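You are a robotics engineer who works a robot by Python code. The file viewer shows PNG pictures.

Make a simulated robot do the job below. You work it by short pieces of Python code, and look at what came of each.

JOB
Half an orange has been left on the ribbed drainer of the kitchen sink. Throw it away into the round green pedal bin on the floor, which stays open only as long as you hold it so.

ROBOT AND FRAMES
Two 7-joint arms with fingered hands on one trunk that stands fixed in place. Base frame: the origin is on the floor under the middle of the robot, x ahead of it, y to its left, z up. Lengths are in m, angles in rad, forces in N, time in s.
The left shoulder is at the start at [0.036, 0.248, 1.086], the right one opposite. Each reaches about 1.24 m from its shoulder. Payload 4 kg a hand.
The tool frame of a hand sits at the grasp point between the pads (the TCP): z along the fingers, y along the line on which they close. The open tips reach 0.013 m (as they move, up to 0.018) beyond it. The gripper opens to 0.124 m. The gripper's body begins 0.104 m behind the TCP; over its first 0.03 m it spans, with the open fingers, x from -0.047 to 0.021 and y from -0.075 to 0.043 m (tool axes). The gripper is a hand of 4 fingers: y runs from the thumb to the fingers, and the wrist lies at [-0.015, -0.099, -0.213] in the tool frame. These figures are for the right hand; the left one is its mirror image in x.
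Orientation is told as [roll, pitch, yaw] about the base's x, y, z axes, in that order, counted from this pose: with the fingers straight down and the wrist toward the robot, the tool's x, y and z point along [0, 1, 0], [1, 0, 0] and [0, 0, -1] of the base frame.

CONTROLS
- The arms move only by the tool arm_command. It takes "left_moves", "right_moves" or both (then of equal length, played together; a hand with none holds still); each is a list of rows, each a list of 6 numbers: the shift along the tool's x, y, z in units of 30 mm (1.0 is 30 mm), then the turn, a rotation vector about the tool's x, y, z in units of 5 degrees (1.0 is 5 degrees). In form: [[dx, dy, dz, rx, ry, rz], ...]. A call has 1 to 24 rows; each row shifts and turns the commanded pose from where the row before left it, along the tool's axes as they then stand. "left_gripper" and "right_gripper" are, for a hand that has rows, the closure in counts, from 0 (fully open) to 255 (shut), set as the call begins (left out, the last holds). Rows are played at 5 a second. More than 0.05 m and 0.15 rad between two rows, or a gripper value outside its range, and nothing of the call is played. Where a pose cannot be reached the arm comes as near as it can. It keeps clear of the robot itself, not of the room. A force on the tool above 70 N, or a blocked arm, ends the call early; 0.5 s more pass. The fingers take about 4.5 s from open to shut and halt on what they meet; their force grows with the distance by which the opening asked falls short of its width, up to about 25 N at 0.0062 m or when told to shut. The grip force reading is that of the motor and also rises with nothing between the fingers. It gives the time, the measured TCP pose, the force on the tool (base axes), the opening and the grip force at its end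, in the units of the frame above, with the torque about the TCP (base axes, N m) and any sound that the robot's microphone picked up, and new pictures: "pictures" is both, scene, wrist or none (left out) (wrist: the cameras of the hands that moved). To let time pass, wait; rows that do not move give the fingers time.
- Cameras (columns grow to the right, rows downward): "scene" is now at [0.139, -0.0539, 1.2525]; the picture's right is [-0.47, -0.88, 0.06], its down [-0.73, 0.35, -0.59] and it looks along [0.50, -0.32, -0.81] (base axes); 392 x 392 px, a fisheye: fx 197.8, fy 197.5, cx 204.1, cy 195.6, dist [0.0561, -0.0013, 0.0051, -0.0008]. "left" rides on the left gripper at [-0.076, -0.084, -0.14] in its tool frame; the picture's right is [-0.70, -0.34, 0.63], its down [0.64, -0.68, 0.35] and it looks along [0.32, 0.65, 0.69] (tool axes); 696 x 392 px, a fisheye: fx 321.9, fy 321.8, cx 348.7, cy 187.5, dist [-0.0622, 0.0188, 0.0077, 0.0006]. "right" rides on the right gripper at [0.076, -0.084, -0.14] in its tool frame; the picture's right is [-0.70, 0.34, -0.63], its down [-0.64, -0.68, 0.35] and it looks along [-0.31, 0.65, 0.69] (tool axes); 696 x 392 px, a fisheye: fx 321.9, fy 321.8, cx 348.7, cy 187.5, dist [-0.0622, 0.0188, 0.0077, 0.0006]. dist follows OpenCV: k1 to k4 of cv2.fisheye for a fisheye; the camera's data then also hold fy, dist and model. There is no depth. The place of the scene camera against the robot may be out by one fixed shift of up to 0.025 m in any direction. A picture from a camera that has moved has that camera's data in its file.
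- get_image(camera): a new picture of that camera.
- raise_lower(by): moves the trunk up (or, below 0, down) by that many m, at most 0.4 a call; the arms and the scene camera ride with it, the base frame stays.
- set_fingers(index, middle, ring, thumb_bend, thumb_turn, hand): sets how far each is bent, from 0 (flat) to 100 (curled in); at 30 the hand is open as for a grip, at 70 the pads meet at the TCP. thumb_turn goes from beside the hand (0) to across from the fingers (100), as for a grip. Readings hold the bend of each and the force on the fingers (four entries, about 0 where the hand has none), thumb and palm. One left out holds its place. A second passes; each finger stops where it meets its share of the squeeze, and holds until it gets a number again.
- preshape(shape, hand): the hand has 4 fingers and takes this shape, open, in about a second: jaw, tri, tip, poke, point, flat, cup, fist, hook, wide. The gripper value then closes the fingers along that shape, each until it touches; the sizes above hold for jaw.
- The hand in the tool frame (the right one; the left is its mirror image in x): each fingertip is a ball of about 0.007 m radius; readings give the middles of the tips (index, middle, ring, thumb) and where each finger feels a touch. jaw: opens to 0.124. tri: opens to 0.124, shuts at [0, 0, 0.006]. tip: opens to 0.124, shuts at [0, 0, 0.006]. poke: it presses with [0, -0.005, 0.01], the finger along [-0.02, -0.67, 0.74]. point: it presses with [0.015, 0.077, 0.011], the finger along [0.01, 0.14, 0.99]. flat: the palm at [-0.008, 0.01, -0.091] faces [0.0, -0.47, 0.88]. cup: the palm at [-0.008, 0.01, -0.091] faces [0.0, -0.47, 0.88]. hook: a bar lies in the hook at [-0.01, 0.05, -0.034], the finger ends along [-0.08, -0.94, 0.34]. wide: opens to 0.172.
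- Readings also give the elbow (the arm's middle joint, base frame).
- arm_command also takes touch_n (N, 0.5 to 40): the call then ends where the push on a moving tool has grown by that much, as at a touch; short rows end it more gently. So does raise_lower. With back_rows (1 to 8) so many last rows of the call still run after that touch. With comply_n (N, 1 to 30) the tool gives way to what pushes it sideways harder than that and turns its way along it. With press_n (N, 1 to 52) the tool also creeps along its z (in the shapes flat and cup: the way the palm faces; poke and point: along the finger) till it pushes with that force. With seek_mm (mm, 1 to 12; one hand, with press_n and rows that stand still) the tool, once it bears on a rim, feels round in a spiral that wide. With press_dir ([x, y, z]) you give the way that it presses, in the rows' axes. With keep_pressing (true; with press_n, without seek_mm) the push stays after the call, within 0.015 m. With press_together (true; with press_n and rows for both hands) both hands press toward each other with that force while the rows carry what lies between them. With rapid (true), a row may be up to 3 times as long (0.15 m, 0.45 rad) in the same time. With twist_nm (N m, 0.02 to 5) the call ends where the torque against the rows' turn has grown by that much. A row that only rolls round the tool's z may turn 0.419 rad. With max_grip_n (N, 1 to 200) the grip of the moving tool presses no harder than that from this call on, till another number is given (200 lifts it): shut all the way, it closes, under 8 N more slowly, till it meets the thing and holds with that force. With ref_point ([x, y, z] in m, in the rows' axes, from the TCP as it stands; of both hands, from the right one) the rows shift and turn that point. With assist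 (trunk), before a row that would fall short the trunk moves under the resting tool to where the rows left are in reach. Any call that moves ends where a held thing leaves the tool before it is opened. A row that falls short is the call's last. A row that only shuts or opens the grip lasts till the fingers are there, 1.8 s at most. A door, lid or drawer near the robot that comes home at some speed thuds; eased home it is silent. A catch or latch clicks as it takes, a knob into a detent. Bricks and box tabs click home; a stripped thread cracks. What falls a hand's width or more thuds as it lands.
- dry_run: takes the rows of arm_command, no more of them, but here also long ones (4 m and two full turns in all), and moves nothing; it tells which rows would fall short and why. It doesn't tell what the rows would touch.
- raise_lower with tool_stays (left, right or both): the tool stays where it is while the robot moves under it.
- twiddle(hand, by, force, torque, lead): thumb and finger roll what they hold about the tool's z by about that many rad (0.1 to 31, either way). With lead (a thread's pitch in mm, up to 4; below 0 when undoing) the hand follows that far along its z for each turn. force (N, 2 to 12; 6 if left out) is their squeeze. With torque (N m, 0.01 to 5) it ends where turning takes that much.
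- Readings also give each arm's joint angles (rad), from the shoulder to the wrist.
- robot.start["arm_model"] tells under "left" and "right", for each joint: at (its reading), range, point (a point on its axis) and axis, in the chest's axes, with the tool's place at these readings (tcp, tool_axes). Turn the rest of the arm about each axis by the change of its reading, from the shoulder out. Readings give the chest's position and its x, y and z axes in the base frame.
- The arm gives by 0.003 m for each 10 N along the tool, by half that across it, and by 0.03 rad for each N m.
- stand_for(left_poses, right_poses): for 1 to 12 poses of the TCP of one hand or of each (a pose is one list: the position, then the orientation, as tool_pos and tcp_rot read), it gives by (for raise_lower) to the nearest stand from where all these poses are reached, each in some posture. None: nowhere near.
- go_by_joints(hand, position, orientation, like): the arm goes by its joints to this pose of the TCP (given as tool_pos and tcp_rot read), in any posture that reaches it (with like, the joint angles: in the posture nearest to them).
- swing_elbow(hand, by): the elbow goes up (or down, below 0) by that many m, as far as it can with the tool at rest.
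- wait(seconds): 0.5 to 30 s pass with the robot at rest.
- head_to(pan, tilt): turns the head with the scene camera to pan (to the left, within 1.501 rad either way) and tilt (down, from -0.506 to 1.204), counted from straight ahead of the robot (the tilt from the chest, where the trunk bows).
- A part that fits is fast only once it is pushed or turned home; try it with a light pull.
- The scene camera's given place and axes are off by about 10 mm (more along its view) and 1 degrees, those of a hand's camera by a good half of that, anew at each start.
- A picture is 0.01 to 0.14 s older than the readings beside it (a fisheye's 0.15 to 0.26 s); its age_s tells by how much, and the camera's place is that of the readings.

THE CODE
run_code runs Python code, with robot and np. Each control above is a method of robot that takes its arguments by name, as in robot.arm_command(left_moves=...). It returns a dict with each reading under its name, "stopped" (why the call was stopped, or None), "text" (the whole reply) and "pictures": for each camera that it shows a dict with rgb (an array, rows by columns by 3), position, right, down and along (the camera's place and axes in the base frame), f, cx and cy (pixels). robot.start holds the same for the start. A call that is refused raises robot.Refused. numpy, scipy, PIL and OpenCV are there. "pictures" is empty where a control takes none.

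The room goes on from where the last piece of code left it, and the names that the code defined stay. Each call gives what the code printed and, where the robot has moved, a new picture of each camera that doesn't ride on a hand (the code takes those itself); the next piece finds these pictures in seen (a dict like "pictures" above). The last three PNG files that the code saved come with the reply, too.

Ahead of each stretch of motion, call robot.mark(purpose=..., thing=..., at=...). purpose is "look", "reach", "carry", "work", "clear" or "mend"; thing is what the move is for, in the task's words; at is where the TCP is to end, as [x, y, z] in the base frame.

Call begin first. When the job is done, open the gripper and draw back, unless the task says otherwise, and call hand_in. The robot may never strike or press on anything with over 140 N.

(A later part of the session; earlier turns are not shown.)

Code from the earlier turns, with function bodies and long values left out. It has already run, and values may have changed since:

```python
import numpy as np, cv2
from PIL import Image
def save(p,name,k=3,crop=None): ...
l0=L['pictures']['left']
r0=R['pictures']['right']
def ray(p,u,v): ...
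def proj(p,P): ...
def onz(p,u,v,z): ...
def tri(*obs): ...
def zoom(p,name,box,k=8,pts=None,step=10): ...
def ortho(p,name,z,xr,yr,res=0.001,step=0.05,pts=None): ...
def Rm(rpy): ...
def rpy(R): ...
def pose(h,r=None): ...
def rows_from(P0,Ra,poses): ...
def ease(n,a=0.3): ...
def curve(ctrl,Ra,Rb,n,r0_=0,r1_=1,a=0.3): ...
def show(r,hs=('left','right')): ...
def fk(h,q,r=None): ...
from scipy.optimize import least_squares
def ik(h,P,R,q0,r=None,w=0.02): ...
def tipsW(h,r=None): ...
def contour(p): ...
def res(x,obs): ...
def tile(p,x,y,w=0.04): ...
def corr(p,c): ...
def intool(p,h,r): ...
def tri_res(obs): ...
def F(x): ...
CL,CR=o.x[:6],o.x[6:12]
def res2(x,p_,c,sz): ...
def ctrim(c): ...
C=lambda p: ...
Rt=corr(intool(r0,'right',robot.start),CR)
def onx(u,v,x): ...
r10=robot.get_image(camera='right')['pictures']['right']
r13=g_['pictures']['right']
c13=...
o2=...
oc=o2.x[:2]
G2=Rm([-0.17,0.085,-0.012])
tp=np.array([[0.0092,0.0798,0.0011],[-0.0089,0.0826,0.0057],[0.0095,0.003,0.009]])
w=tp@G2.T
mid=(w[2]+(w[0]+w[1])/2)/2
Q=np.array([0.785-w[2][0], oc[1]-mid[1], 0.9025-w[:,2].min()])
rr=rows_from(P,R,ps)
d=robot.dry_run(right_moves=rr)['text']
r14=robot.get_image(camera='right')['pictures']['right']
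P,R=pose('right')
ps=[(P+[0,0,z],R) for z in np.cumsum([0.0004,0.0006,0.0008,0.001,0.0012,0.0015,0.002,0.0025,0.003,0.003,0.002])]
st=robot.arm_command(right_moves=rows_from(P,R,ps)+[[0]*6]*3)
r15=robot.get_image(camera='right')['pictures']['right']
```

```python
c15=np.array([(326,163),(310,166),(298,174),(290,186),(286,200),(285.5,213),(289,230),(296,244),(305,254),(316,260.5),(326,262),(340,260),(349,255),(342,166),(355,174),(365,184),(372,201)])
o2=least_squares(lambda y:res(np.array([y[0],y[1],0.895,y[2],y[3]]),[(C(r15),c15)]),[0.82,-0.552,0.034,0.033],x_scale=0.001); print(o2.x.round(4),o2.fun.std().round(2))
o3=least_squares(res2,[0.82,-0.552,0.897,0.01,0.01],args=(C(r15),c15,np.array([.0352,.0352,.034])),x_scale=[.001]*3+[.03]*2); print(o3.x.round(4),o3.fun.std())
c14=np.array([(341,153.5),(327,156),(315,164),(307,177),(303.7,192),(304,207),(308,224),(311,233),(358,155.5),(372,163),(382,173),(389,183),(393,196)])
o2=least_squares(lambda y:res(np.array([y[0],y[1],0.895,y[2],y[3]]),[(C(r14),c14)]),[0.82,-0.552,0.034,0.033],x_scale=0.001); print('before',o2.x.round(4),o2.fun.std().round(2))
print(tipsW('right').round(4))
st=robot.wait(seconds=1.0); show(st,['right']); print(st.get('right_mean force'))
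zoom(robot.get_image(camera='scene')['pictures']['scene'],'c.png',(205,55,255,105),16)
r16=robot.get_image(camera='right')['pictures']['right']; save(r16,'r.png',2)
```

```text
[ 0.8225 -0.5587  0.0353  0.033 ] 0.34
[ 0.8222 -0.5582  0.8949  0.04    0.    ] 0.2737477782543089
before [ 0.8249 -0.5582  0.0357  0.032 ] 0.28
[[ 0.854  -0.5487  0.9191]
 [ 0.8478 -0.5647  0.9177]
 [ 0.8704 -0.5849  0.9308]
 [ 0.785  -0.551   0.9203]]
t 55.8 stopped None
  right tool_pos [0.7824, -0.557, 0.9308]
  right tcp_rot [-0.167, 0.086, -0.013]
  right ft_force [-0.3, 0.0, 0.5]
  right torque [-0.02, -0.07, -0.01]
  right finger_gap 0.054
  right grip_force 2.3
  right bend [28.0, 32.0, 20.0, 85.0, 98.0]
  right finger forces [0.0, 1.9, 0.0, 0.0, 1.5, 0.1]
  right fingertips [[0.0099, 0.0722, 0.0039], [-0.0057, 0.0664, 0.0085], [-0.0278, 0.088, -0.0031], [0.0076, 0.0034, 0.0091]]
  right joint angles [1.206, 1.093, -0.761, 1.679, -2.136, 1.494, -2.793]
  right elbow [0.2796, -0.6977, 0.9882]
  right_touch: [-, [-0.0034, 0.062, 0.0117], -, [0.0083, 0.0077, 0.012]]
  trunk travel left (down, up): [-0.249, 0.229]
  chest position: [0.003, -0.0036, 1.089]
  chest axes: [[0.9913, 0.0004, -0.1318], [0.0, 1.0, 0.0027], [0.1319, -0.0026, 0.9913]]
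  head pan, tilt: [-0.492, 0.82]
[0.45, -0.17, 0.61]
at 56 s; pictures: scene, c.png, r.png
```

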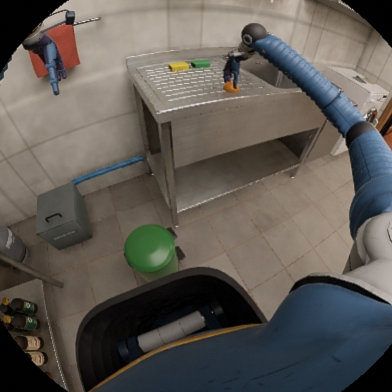

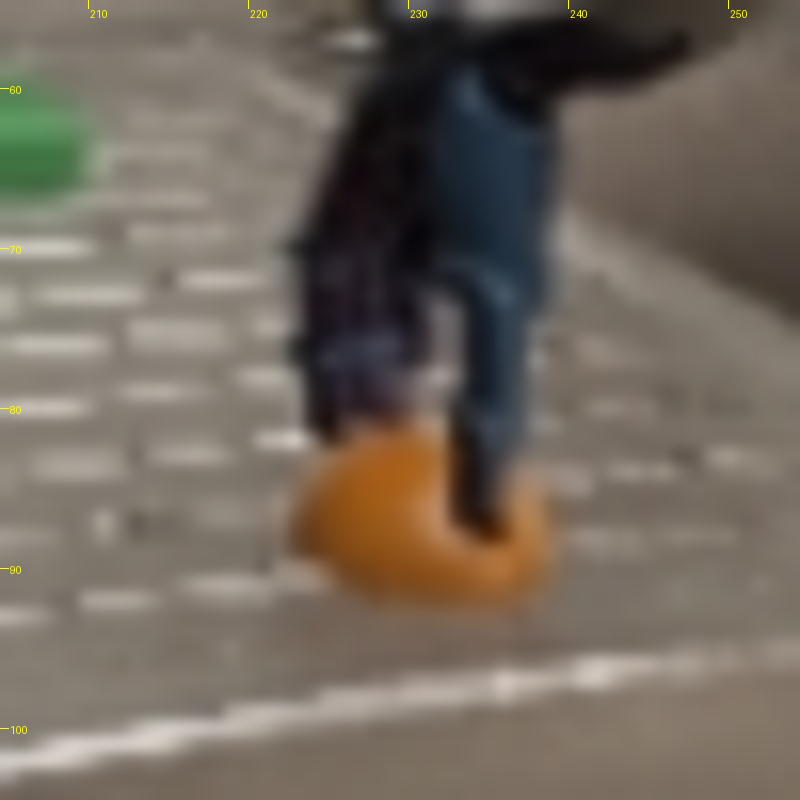

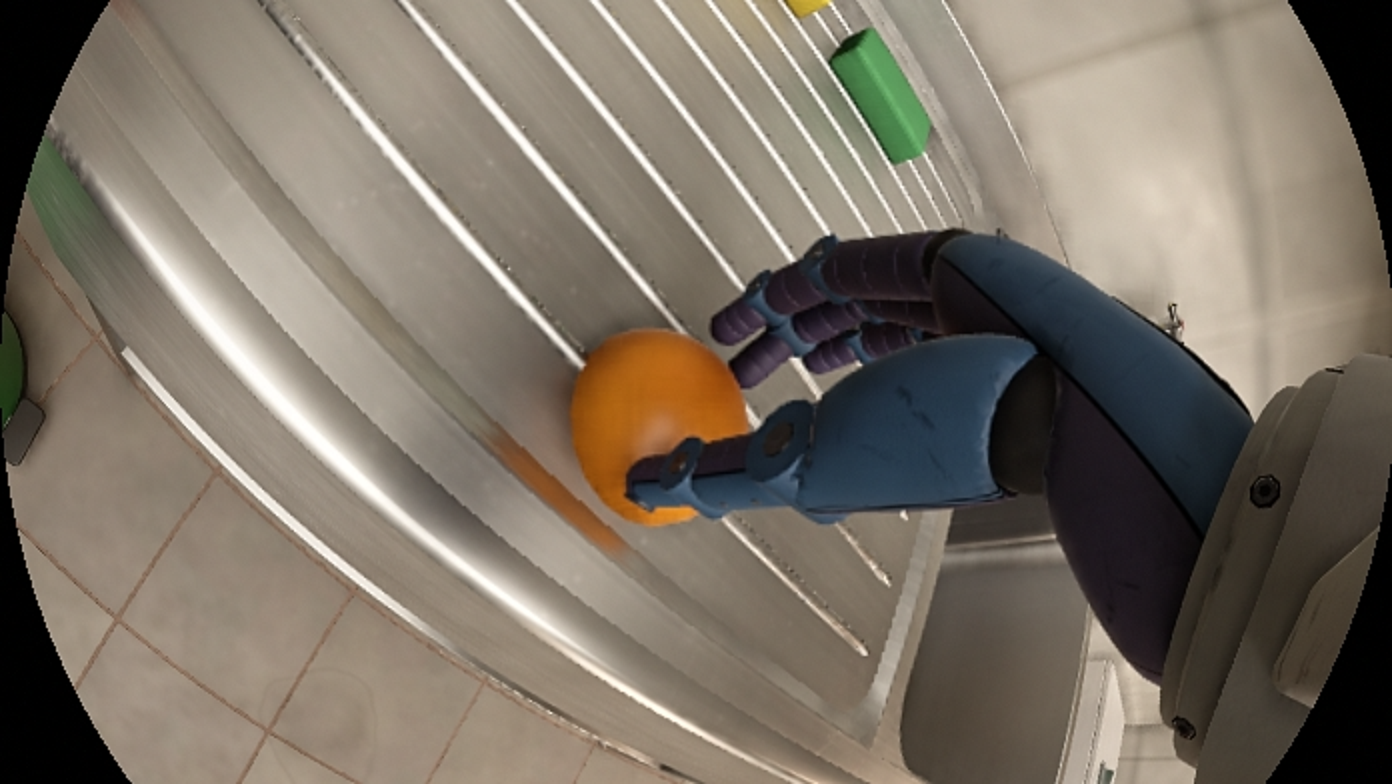

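```python
robot.mark(purpose='mend',thing='half an orange',at=[0.785,-0.557,0.914])
def brief():
    T_=np.array(st['right_fingertips']); print(st['time_s'],'z',st['right_tool_pos'],'F',st.get('right_mean force'),st['right_torque'],'ff',st['right_finger forces'],'bend',st['right_bend'],'d',np.linalg.norm(T_[:2]-T_[3],axis=1).round(4),'tipz',tipsW('right')[:,2].round(4)); print('    ',st['right_fingertips'],st.get('right_touch'),st['stopped'])
def shift(d,n,hold=0,**kw):
    global st
    P,R=pose('right'); st=robot.arm_command(right_moves=rows_from(P,R,[(P+np.array(d)*(i+1)/n,R) for i in range(n)])+[[0]*6]*hold,**kw); brief()
shift([0,0,-0.003],2,5)
shift([0,0,-0.003],2,5)
```

```text
57.3 z [0.7839, -0.5569, 0.9302] F [0.79, -0.3, 3.76] [-0.02, -0.12, -0.06] ff [0.0, 3.8, 0.0, 0.1, 3.5, 0.0] bend [28.0, 33.0, 20.0, 85.0, 98.0] d [0.0709 0.0641] tipz [0.9186 0.918  0.9304 0.9195]
     [[0.0099, 0.0722, 0.0039], [-0.0049, 0.064, 0.0077], [-0.0278, 0.088, -0.0031], [0.0091, 0.0015, 0.0092]] [None, [-0.0036, 0.0593, 0.0113], None, [0.0076, 0.0068, 0.0121]] None
58.8 z [0.7835, -0.5567, 0.9298] F [1.32, -0.17, 7.8] [0.05, -0.23, 0.0] ff [0.0, 5.4, 0.0, 0.1, 5.2, 0.1] bend [28.0, 33.0, 20.0, 85.0, 98.0] d [0.0709 0.0641] tipz [0.9186 0.918  0.9305 0.9191]
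     [[0.0099, 0.0722, 0.0039], [-0.0049, 0.064, 0.0077], [-0.0278, 0.088, -0.0031], [0.0091, 0.0015, 0.0092]] [None, [-0.004, 0.0606, 0.0105], None, [0.0083, 0.0068, 0.0119]] None
at 59 s; pictures: scene
```

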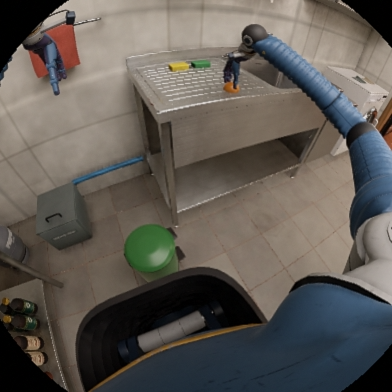

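```python
st=robot.set_fingers(index=24,middle=24,hand='right'); brief()
st=robot.wait(seconds=0.8); brief()
r17=robot.get_image(camera='right')['pictures']['right']; zoom(r17,'a.png',(260,120,440,320),6,pts=proj(Rt,st['right_fingertips']))
print(tipsW('right').round(4))
```

```text
60.0 z [0.7828, -0.5571, 0.9261] F [-0.61, 0.17, 4.47] [0.02, 0.0, 0.01] ff [0.1, 0.1, 0.0, 0.1, 2.8, 0.0] bend [24.0, 25.0, 20.0, 86.0, 98.0] d [0.0794 0.0797] tipz [0.9166 0.9129 0.926  0.9157]
     [[0.0094, 0.0803, 0.001], [-0.0044, 0.08, 0.0071], [-0.0278, 0.088, -0.0031], [0.0081, 0.0013, 0.0091]] [None, None, None, [0.0081, 0.0063, 0.0124]] None
60.8 z [0.7829, -0.5571, 0.9261] F [-1.43, 0.19, 3.28] [0.03, 0.01, 0.0] ff [0.1, 0.0, 0.0, 0.0, 2.9, 0.0] bend [24.0, 25.0, 20.0, 87.0, 98.0] d [0.0794 0.0797] tipz [0.9166 0.9129 0.926  0.9157]
     [[0.0094, 0.0803, 0.001], [-0.0044, 0.08, 0.0071], [-0.0278, 0.088, -0.0031], [0.0081, 0.0013, 0.0091]] [None, None, None, [0.008, 0.0061, 0.0119]] None
[[ 0.8628 -0.5487  0.9166]
 [ 0.862  -0.5633  0.9129]
 [ 0.871  -0.5848  0.926 ]
 [ 0.7834 -0.5506  0.9157]]
at 61 s; pictures: scene, a.png
```

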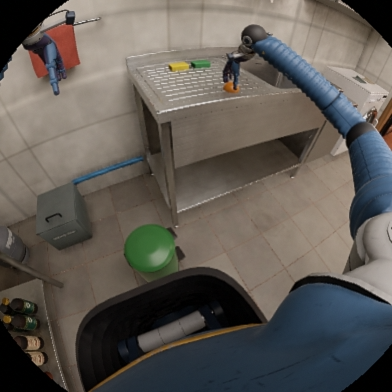

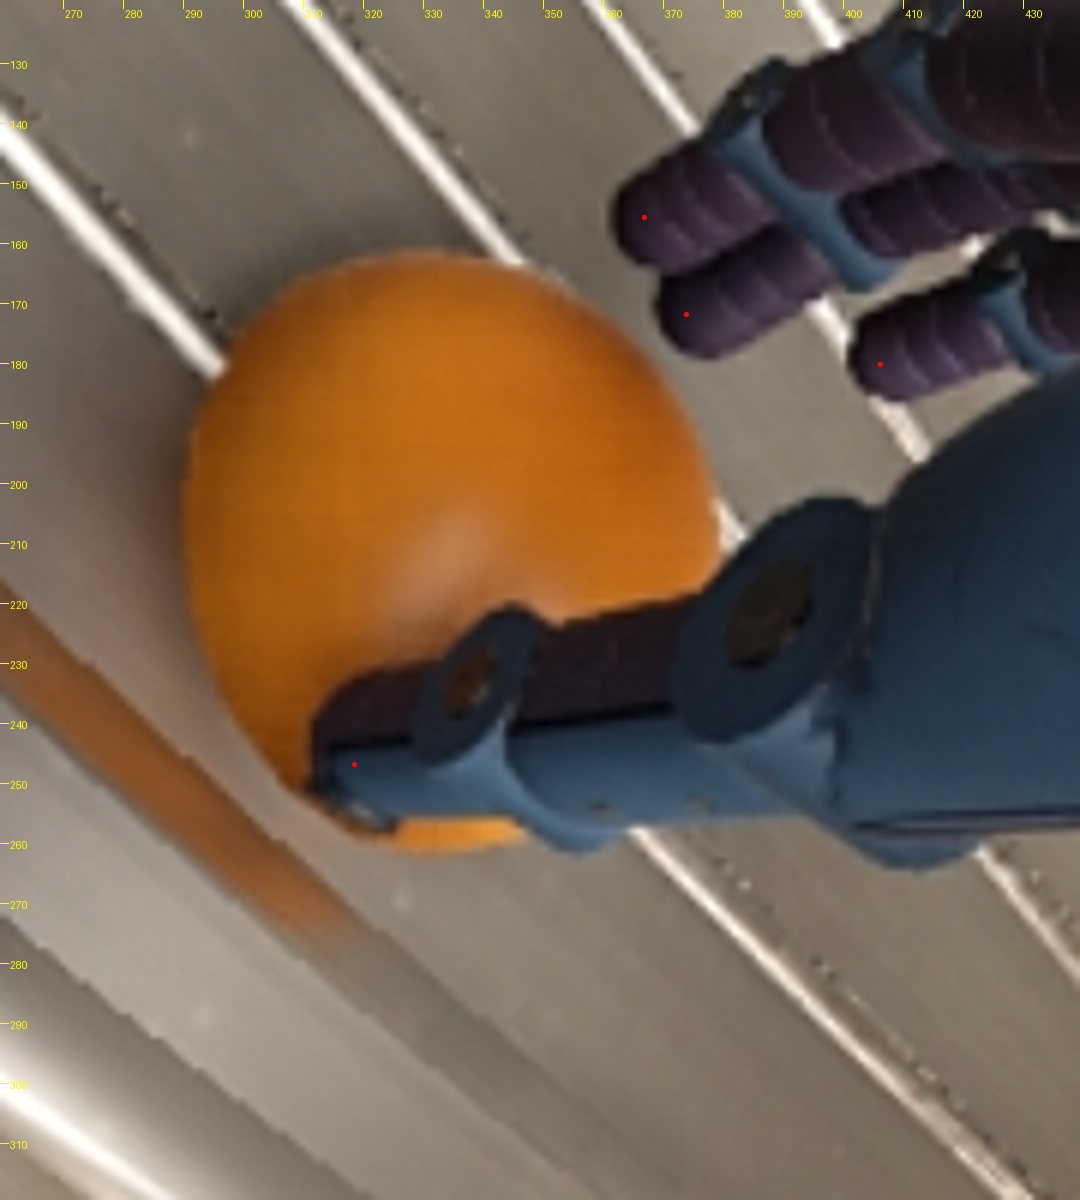

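```python
P,R=pose('right')
Pc=P-np.array([-1.4*0.0003,0,3.3*0.0006])   # commanded pose under the present load
G3=Rm([-0.17,0.06,-0.012])
tp=np.array([[0.0094,0.0803,0.001],[-0.0046,0.0805,0.007],[0.0085,0.003,0.009]]); w=tp@G3.T
Q=np.array([0.7785-w[2][0], P[1], 0.9048-w[:,2].min()]); print(Q,(Q+w).round(4))
ps=curve([Pc,[Q[0],Q[1],Pc[2]-0.002],Q],R,G3,6,a=0.3)
st=robot.arm_command(right_moves=rows_from(Pc,R,ps)+[[0]*6]*3,max_grip_n=200); brief()
r18=robot.get_image(camera='right')['pictures']['right']; zoom(r18,'a.png',(260,120,440,320),6,pts=proj(Rt,st['right_fingertips']))
```

```text
[ 0.77604144 -0.5571      0.91573694] [[ 0.8561 -0.549   0.9084]
 [ 0.856  -0.5638  0.9048]
 [ 0.7785 -0.5503  0.9053]]
63.1 z [0.7774, -0.5569, 0.9166] F [0.32, 0.23, 0.24] [-0.01, 0.0, -0.01] ff [0.4, 0.0, 0.1, 0.0, 0.2, 0.0] bend [25.0, 24.0, 20.0, 88.0, 98.0] d [0.0784 0.0826] tipz [0.9085 0.9083 0.9188 0.9061]
     [[0.0089, 0.0795, 0.0014], [-0.0082, 0.0823, 0.0045], [-0.0278, 0.088, -0.0031], [0.0081, 0.0015, 0.0091]] [[0.0093, 0.0737, 0.003], None, None, None] None
at 63 s; pictures: scene, a.png
```

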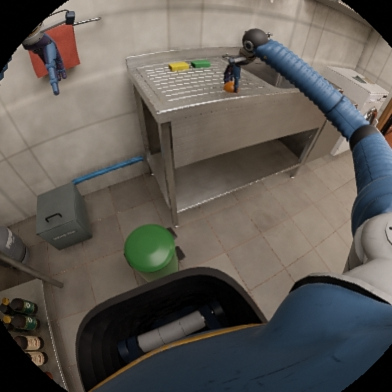

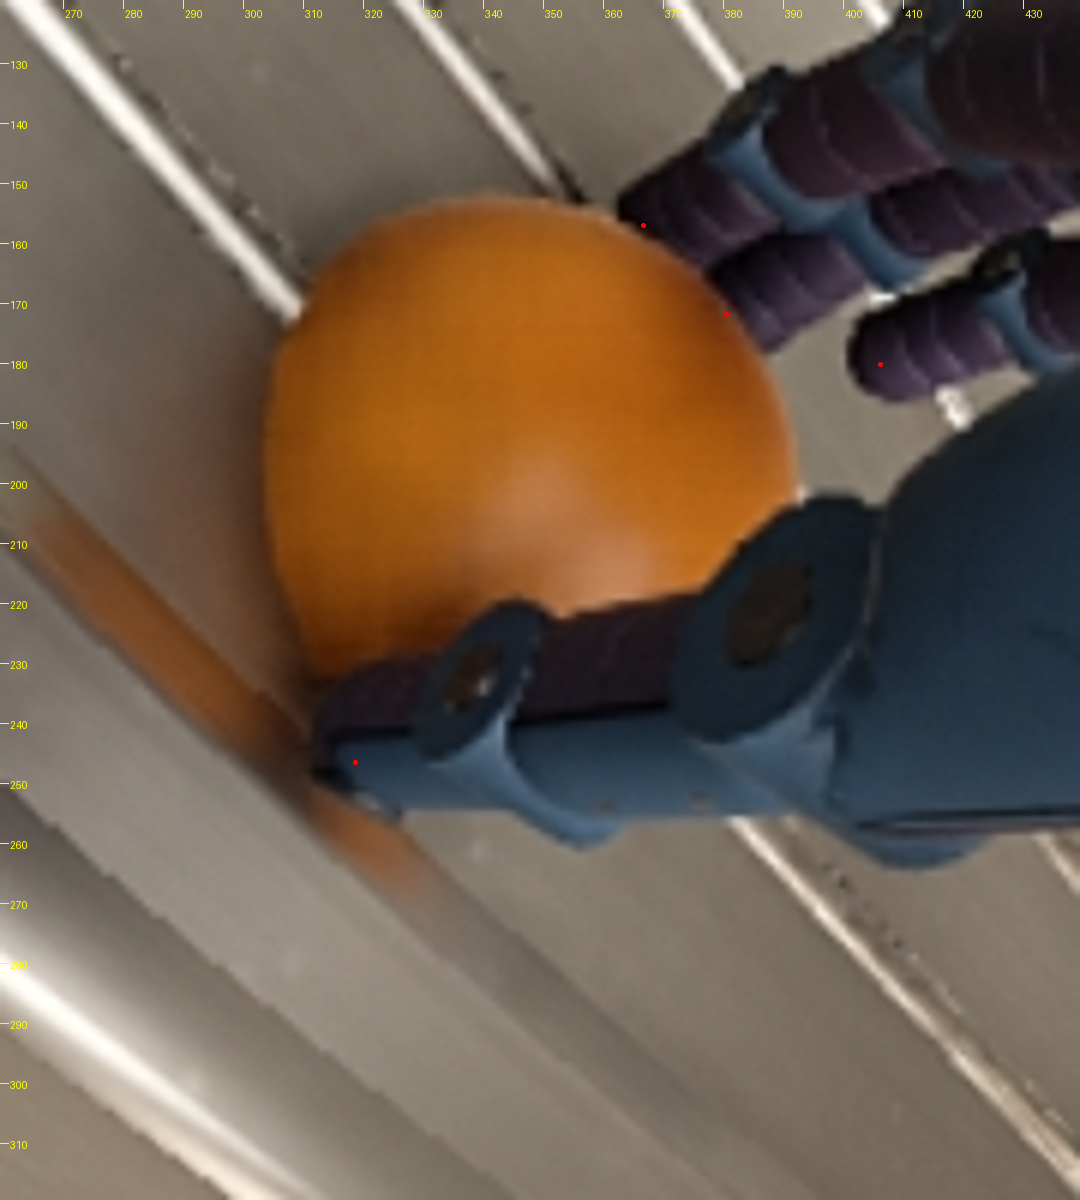

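```python
P,R=pose('right')
G3=Rm([-0.17,0.082,-0.012])
w=np.array(st['right_fingertips'])[[0,1,3]]@G3.T
Q=np.array([P[0]+0.001,P[1],0.9052-w[:,2].mean()]); print((Q+w).round(4))
st=robot.arm_command(right_moves=rows_from(P,R,curve([P,Q],R,G3,2))); brief()
st=robot.set_fingers(index=50,middle=50,thumb_bend=90,hand='right'); brief()
for i in range(3):
    st=robot.wait(seconds=0.7); brief()
r18=robot.get_image(camera='right')['pictures']['right']; zoom(r18,'a.png',(260,120,440,320),6,pts=proj(Rt,st['right_fingertips']))
```

```text
[[ 0.8575 -0.5493  0.9057]
 [ 0.8601 -0.5667  0.9053]
 [ 0.7791 -0.5505  0.9046]]
64.1 z [0.7765, -0.5569, 0.9146] F None [-0.02, 0.01, -0.02] ff [0.2, 0.0, 0.0, 0.1, 0.2, 0.0] bend [24.0, 24.0, 20.0, 88.0, 98.0] d [0.0805 0.0838] tipz [0.9055 0.905  0.9152 0.9038]
     [[0.0091, 0.0803, 0.0012], [-0.0082, 0.0823, 0.0045], [-0.0278, 0.088, -0.0031], [0.0078, 0.0002, 0.0096]] None None
65.6 z [0.7768, -0.5566, 0.9149] F [0.1, -0.02, 0.96] [0.0, -0.2, 0.06] ff [7.6, 7.3, 0.1, 0.1, 15.4, 0.0] bend [28.0, 27.0, 20.0, 41.0, 97.0] d [0.0712 0.0733] tipz [0.9035 0.9039 0.9158 0.9054]
     [[0.0155, 0.0736, 0.0032], [-0.008, 0.0739, 0.0068], [-0.0278, 0.088, -0.0031], [0.01, 0.0028, 0.0077]] [[0.0157, 0.0691, 0.0054], [-0.0068, 0.0705, 0.0084], None, [0.0088, 0.0074, 0.0086]] None
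66.3 z [0.7768, -0.5569, 0.9148] F [-0.27, 0.78, 2.76] [0.04, -0.19, 0.04] ff [7.7, 7.4, 0.0, 0.0, 15.3, 0.0] bend [28.0, 27.0, 20.0, 41.0, 97.0] d [0.0703 0.0725] tipz [0.9035 0.9039 0.9159 0.9049]
     [[0.0155, 0.0736, 0.0032], [-0.008, 0.0739, 0.0068], [-0.0278, 0.088, -0.0031], [0.01, 0.0037, 0.0081]] [[0.0148, 0.0691, 0.0045], [-0.0075, 0.07, 0.0079], None, [0.009, 0.0081, 0.0094]] None
67.0 z [0.7768, -0.557, 0.9148] F [-0.05, 0.23, 2.55] [0.03, -0.17, 0.02] ff [7.6, 7.4, 0.0, 0.0, 15.3, 0.1] bend [28.0, 27.0, 20.0, 41.0, 97.0] d [0.0703 0.0725] tipz [0.9035 0.9039 0.9159 0.9049]
     [[0.0155, 0.0736, 0.0032], [-0.008, 0.0739, 0.0068], [-0.0278, 0.088, -0.0031], [0.01, 0.0037, 0.0081]] [[0.015, 0.0695, 0.0047], [-0.0074, 0.0694, 0.0085], None, [0.0095, 0.0081, 0.009]] None
67.7 z [0.7768, -0.5571, 0.9148] F [0.1, 0.32, 2.49] [0.07, -0.19, 0.02] ff [7.6, 7.4, 0.0, 0.0, 15.3, 0.0] bend [28.0, 27.0, 20.0, 41.0, 97.0] d [0.0703 0.0725] tipz [0.9035 0.9039 0.9159 0.9049]
     [[0.0155, 0.0736, 0.0032], [-0.008, 0.0739, 0.0068], [-0.0278, 0.088, -0.0031], [0.01, 0.0037, 0.0081]] [[0.015, 0.0688, 0.0054], [-0.0072, 0.0698, 0.0077], None, [0.0089, 0.0082, 0.0088]] None
at 68 s; pictures: scene, a.png
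```

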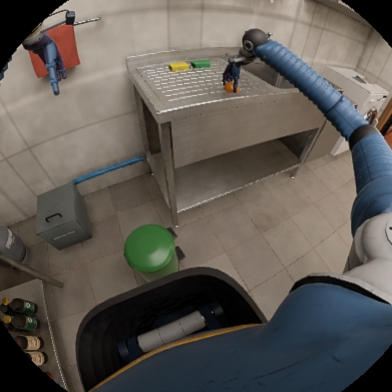

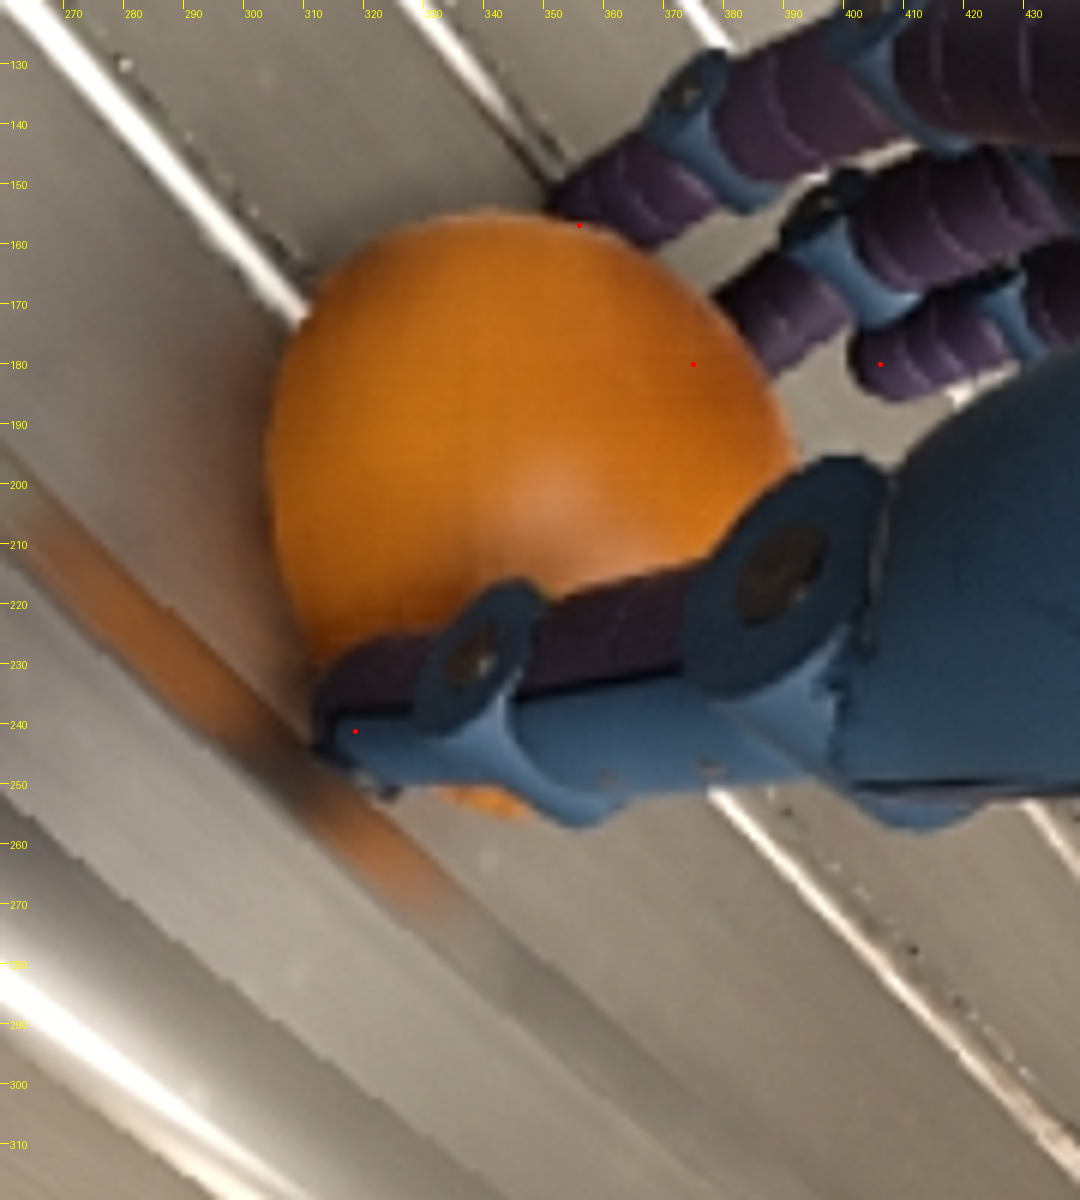

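```python
robot.mark(purpose='carry',thing='half an orange',at=[0.55,-0.05,0.35])
shift([0,0,0.008],5,3)
if st['right_finger forces'][4]>10 and not st['stopped']:
    shift([0,0,0.02],5,3)
r19=robot.get_image(camera='right')['pictures']['right']
st=robot.wait(seconds=2); brief()
r20=robot.get_image(camera='right')['pictures']['right']
Image.fromarray(np.hstack([cv2.resize(x['rgb'][120:290,280:420],None,fx=4,fy=4,interpolation=cv2.INTER_CUBIC) for x in (r18,r19,r20)])).save('m.png')
```

```text
69.4 z [0.7776, -0.5573, 0.9223] F [-0.46, -0.21, -0.67] [-0.02, 0.05, 0.01] ff [6.8, 7.5, 0.1, 0.0, 15.2, 0.0] bend [28.0, 28.0, 20.0, 41.0, 97.0] d [0.0703 0.0725] tipz [0.9107 0.911  0.9229 0.9124]
     [[0.0155, 0.0736, 0.0032], [-0.008, 0.0739, 0.0068], [-0.0278, 0.088, -0.0031], [0.01, 0.0037, 0.0081]] [[0.0151, 0.0691, 0.0049], [-0.0067, 0.0703, 0.0083], None, [0.0083, 0.0077, 0.0091]] None
71.1 z [0.7776, -0.5579, 0.9401] F [0.12, 0.09, -1.17] [-0.06, 0.03, -0.01] ff [6.8, 7.5, 0.0, 0.0, 15.2, 0.0] bend [28.0, 28.0, 20.0, 41.0, 97.0] d [0.0703 0.0725] tipz [0.9285 0.9288 0.9407 0.9302]
     [[0.0155, 0.0736, 0.0032], [-0.008, 0.0739, 0.0068], [-0.0278, 0.088, -0.0031], [0.01, 0.0037, 0.0081]] [[0.0148, 0.0688, 0.0052], [-0.0072, 0.0707, 0.008], None, [0.0088, 0.0085, 0.0089]] None
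73.1 z [0.7775, -0.5579, 0.9401] F [0.17, -0.03, -0.88] [-0.02, 0.03, 0.02] ff [6.7, 7.4, 0.0, 0.0, 15.2, 0.1] bend [28.0, 28.0, 20.0, 41.0, 97.0] d [0.0703 0.0725] tipz [0.9285 0.9288 0.9407 0.9302]
     [[0.0155, 0.0736, 0.0032], [-0.008, 0.0739, 0.0068], [-0.0278, 0.088, -0.0031], [0.01, 0.0037, 0.0081]] [[0.0156, 0.0698, 0.0043], [-0.007, 0.07, 0.0077], None, [0.0094, 0.008, 0.0095]] None
at 73 s; pictures: scene, m.png
```

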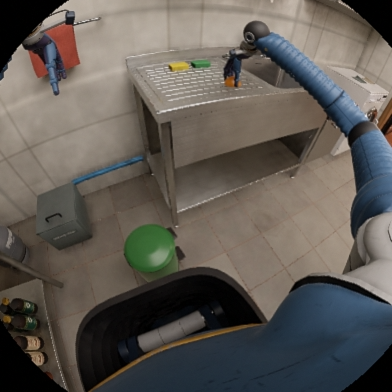

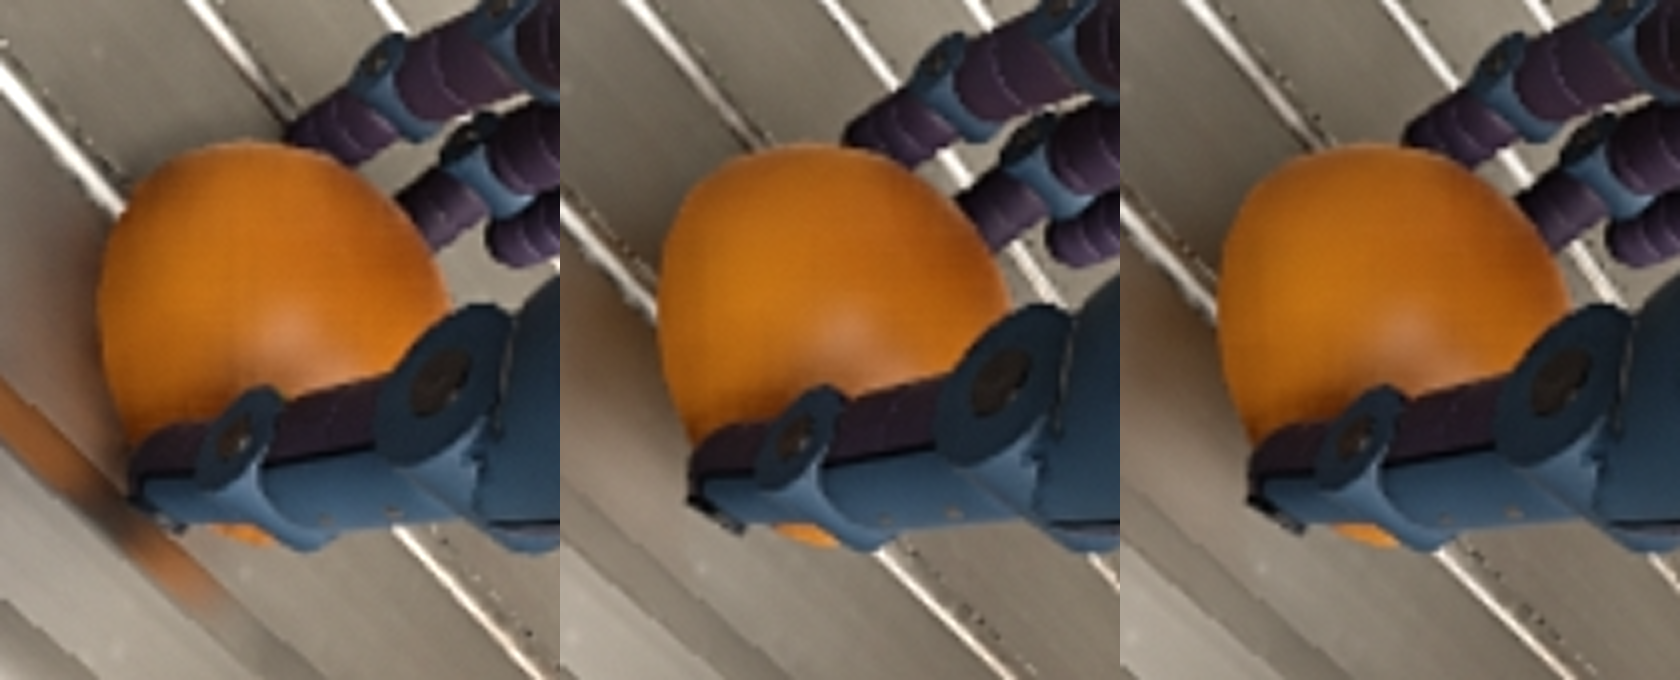

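```python
robot.mark(purpose='reach',thing='lid of the green pedal bin',at=[0.565,-0.125,0.33])
st=robot.preshape(shape='hook',hand='left'); show(st,['left']); print(st['right_finger forces'])
l1=robot.get_image(camera='left')['pictures']['left']; save(l1,'l.png',2)
```

```text
t 74.7 stopped None
  left tool_pos [0.7349, 0.0686, 1.0811]
  left tcp_rot [0.002, 0.001, 0.0]
  left ft_force [0.2, -0.7, 0.4]
  left torque [0.01, 0.0, 0.01]
  left finger_gap 0.04
  left grip_force 0.0
  left bend [53.0, 48.0, 54.0, 100.0, 13.0]
  left finger forces [0.0, 0.1, 0.0, 0.1, 0.0, 0.0]
  left fingertips [[-0.0075, 0.0403, -0.0142], [0.0101, 0.0457, -0.0056], [0.0278, 0.0384, -0.0152], [-0.0573, 0.0696, -0.0473]]
  left joint angles [1.426, 0.4, -0.764, 1.876, 0.792, -2.018, 0.934]
  left elbow [0.5151, 0.4272, 0.9798]
  right_touch: [[0.0147, 0.0689, 0.0048], [-0.0066, 0.0696, 0.0083], -, [0.0086, 0.0075, 0.0087]]
  trunk travel left (down, up): [-0.249, 0.229]
  chest position: [0.003, -0.0037, 1.089]
  chest axes: [[0.9913, 0.0004, -0.1319], [0.0, 1.0, 0.0028], [0.1319, -0.0027, 0.9913]]
  head pan, tilt: [-0.492, 0.82]
[6.8, 7.5, 0.0, 0.0, 15.1, 0.0]
at 75 s; pictures: scene, l.png
```

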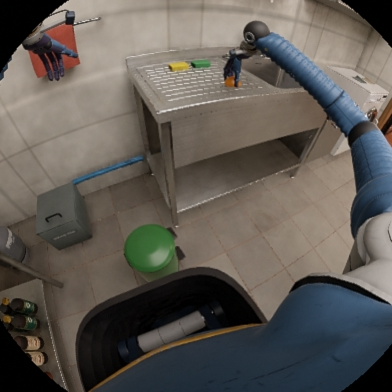

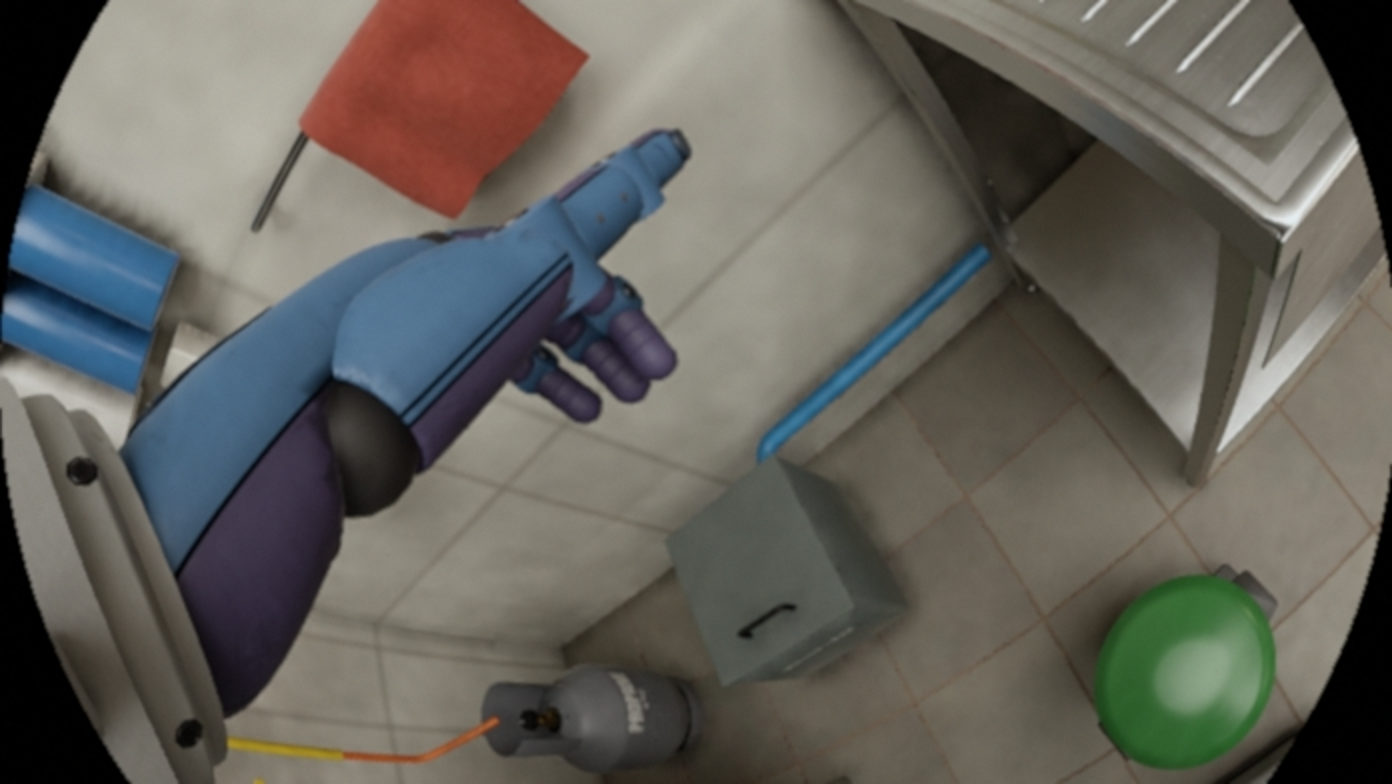

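```python
hk=np.array([0.010,0.039,-0.0147]); yawL=-1.41
dv=np.array([np.cos(yawL),np.sin(yawL),0]); up=np.array([0,0,1.])
Tb=np.array([0.569,-0.158,0.349]); H=Tb-0.26*dv
RL=Rm([0,0.28,yawL])
P,R=pose('left')
pre=Tb+0.03*dv+0.06*up-RL@hk
ps=curve([P,[0.62,0.04,0.92],[pre[0],pre[1]+0.03,0.6],pre],R,RL,24,0,0.85,a=0.3)
rr=rows_from(P,R,ps); print(np.linalg.norm(np.array(rr)[:,:3],axis=1).max()*0.03)
def lidpose(th,H,r_=0.248,dn=0.009):
    p_=H+(r_*np.cos(th)+dn*np.sin(th))*dv+(r_*np.sin(th)-dn*np.cos(th))*up
    Rk=Rm([0,0.28-0.5*th,yawL]); return p_-Rk@hk,Rk
full=ps[3::4]+[(Tb+0.02*dv-0.018*up-RL@hk,RL)]+[lidpose(t,H) for t in np.radians([0,20,40,55,70])]
print(robot.dry_run(left_moves=rows_from(P,R,full))['text'])
d=robot.dry_run(left_moves=rr)['text']; print(d)
```

```text
0.03941823492772449
every row is in reach
left fingertips at the last pose, as now bent (base frame): [[0.524, 0.001, 0.581], [0.543, -0.002, 0.575], [0.559, 0.01, 0.581], [0.478, -0.023, 0.622]]
every row is in reach
left fingertips at the last pose, as now bent (base frame): [[0.556, -0.193, 0.41], [0.574, -0.191, 0.401], [0.591, -0.184, 0.412], [0.513, -0.237, 0.435]]
at 75 s; pictures: scene
```

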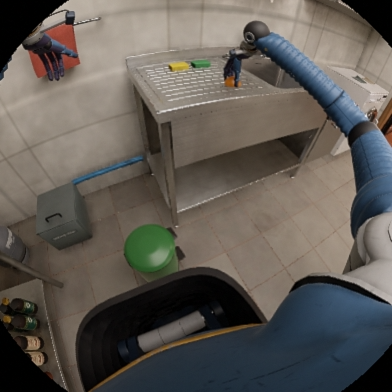

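```python
st=robot.arm_command(left_moves=rr); show(st,['left']); print(st['right_finger forces'],st['right_tool_pos'])
l2=robot.get_image(camera='left')['pictures']['left']; save(l2,'l.png',2); stl2=st
ortho(corr(l2,CL),'a.png',0.349,(0.45,0.69),(-0.26,-0.02),0.0003,step=0.02,pts=tipsW('left'))
```

```text
t 80.6 stopped None
  left tool_pos [0.5552, -0.1477, 0.4085]
  left tcp_rot [-0.001, 0.281, -1.413]
  left ft_force [0.1, 0.1, 0.2]
  left torque [0.0, 0.0, -0.03]
  left finger_gap 0.04
  left grip_force 0.1
  left bend [57.0, 51.0, 56.0, 100.0, 14.0]
  left finger forces [0.0, 0.1, 0.0, 0.0, 0.0, 0.0]
  left fingertips [[-0.0081, 0.0383, -0.017], [0.0095, 0.0418, -0.0089], [0.0274, 0.035, -0.0155], [-0.0571, 0.069, -0.0476]]
  left joint angles [0.967, 0.25, -1.527, 1.529, 0.899, -1.045, -0.101]
  left elbow [0.4183, 0.3402, 0.7457]
  right_touch: [[0.0147, 0.069, 0.0057], [-0.0073, 0.0698, 0.0072], -, [0.0097, 0.0081, 0.0088]]
  left joints allow a turn about the tool's z of: [2.967, -2.094]
  trunk travel left (down, up): [-0.249, 0.229]
  chest position: [0.0024, -0.0036, 1.0899]
  chest axes: [[0.9913, 0.0005, -0.1318], [0.0, 1.0, 0.0038], [0.1318, -0.0037, 0.9913]]
  head pan, tilt: [-0.492, 0.82]
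[6.8, 7.5, 0.0, 0.0, 15.2, 0.1] [0.7776, -0.5579, 0.9401]
at 81 s; pictures: scene, l.png, a.png
```

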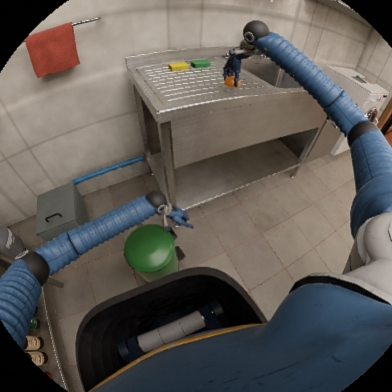

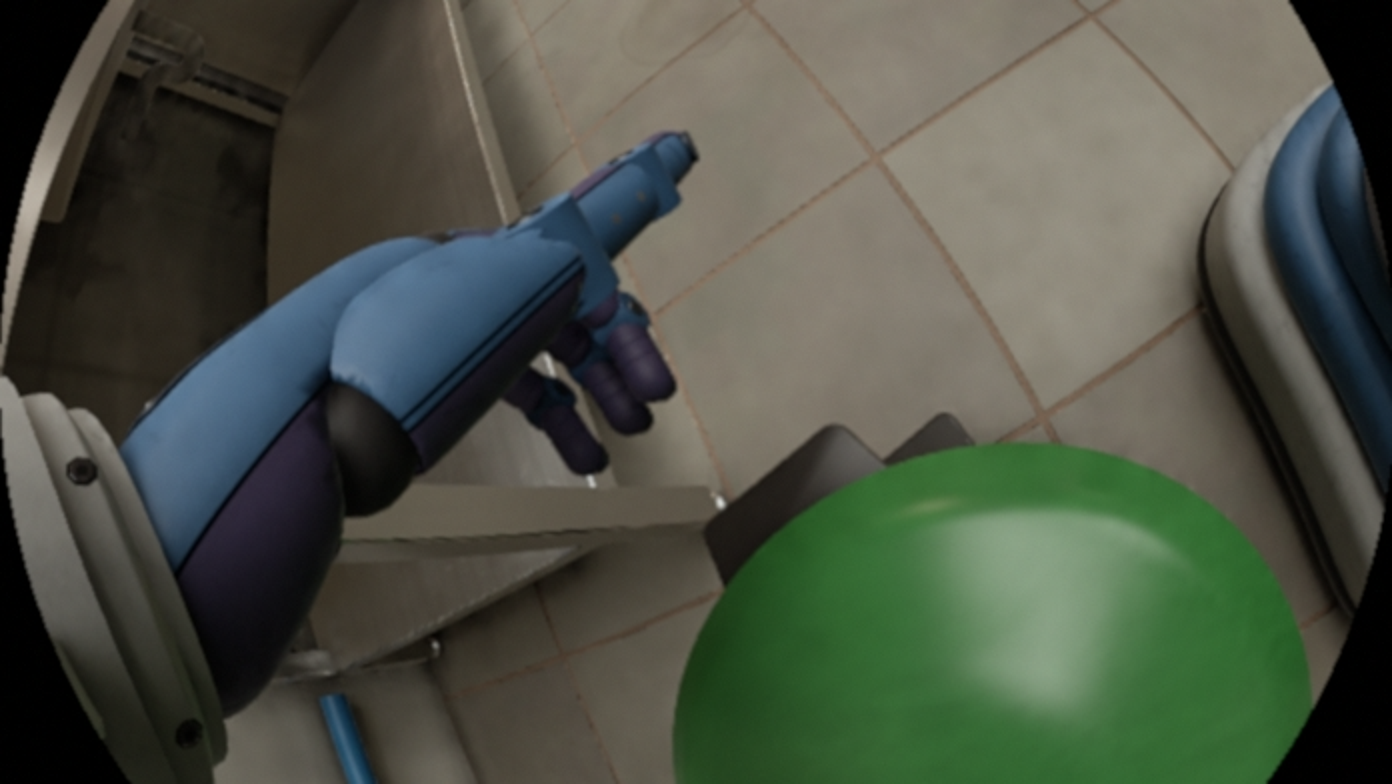

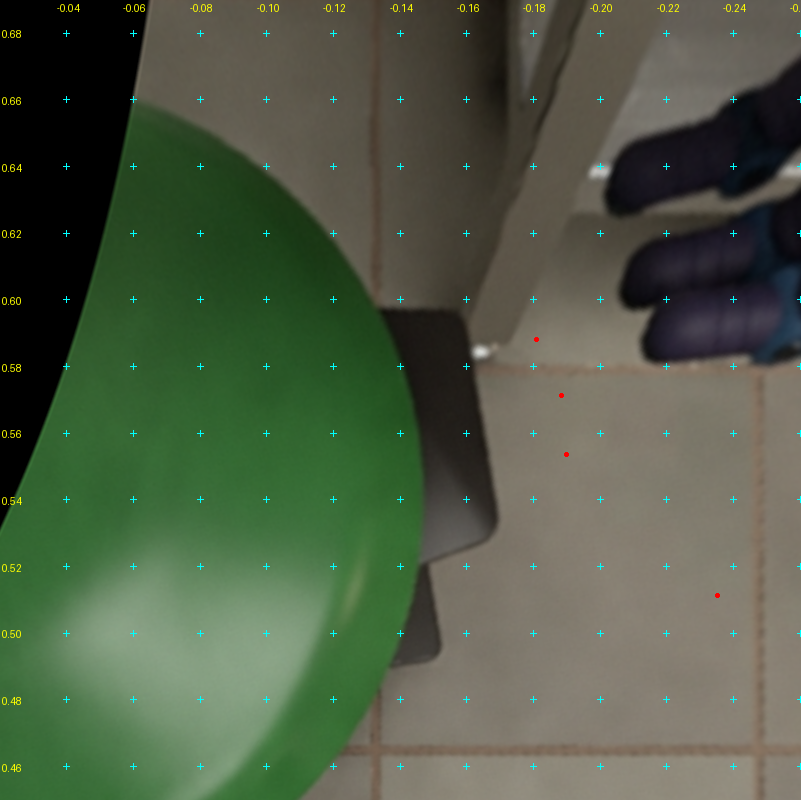

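```python
L2=corr(l2,CL); L0=corr(l0,CL)
zoom(l2,'a.png',(260,140,500,320),5,pts=proj(L2,tipsW('left')))
print(tri((L2,352.5,263),(C(r0),89.5,211),(L0,622.3,285.5)),tri((L2,417.5,212),(C(r0),78.5,230.5),(L0,638,301)))
print(tri((l2,352.5,263),(r0,89.5,211),(l0,622.3,285.5)),tri((l2,417.5,212),(r0,78.5,230.5),(l0,638,301)))
for uv in ((438,78),(521,208),(373,2),(546,7)): print(onz(L2,*uv,0).round(4))
for z in (0.34,0.345,0.35,0.355,0.36):
    a,b=onz(L2,352.5,263,z),onz(L2,417.5,212,z); a0,b0=onz(L0,622.3,285.5,z),onz(L0,638,301,z); print(z,((a+b)/2).round(4),np.linalg.norm(a-b).round(4),((a0+b0)/2).round(4),np.linalg.norm(a0-b0).round(4))
rn=robot.get_image(camera='right')['pictures']['right']; zoom(r10,'b.png',(0,160,80,300),7)
```

```text
(array([ 0.5977, -0.1545,  0.3467]), array([0.0047, 0.0028, 0.0025])) (array([ 0.5343, -0.1653,  0.3462]), array([0.0046, 0.0028, 0.0019]))
(array([ 0.6015, -0.1552,  0.3448]), array([0.0072, 0.0062, 0.0018])) (array([ 0.5376, -0.1659,  0.3461]), array([0.008 , 0.0061, 0.0021]))
[ 0.4487 -0.4563  0.    ]
[ 0.4499 -0.1558  0.    ]
[ 0.4506 -0.7571  0.    ]
[ 0.1462 -0.457   0.    ]
0.34 [ 0.5661 -0.165   0.34  ] 0.0677 [ 0.5661 -0.1591  0.34  ] 0.0633
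0.345 [ 0.564  -0.1639  0.345 ] 0.0662 [ 0.5666 -0.1583  0.345 ] 0.063
0.35 [ 0.562  -0.1629  0.35  ] 0.0647 [ 0.5671 -0.1574  0.35  ] 0.0626
0.355 [ 0.56   -0.1619  0.355 ] 0.0632 [ 0.5675 -0.1566  0.355 ] 0.0623
0.36 [ 0.5579 -0.1608  0.36  ] 0.0617 [ 0.568  -0.1557  0.36  ] 0.0619
at 81 s; pictures: a.png, b.png
```

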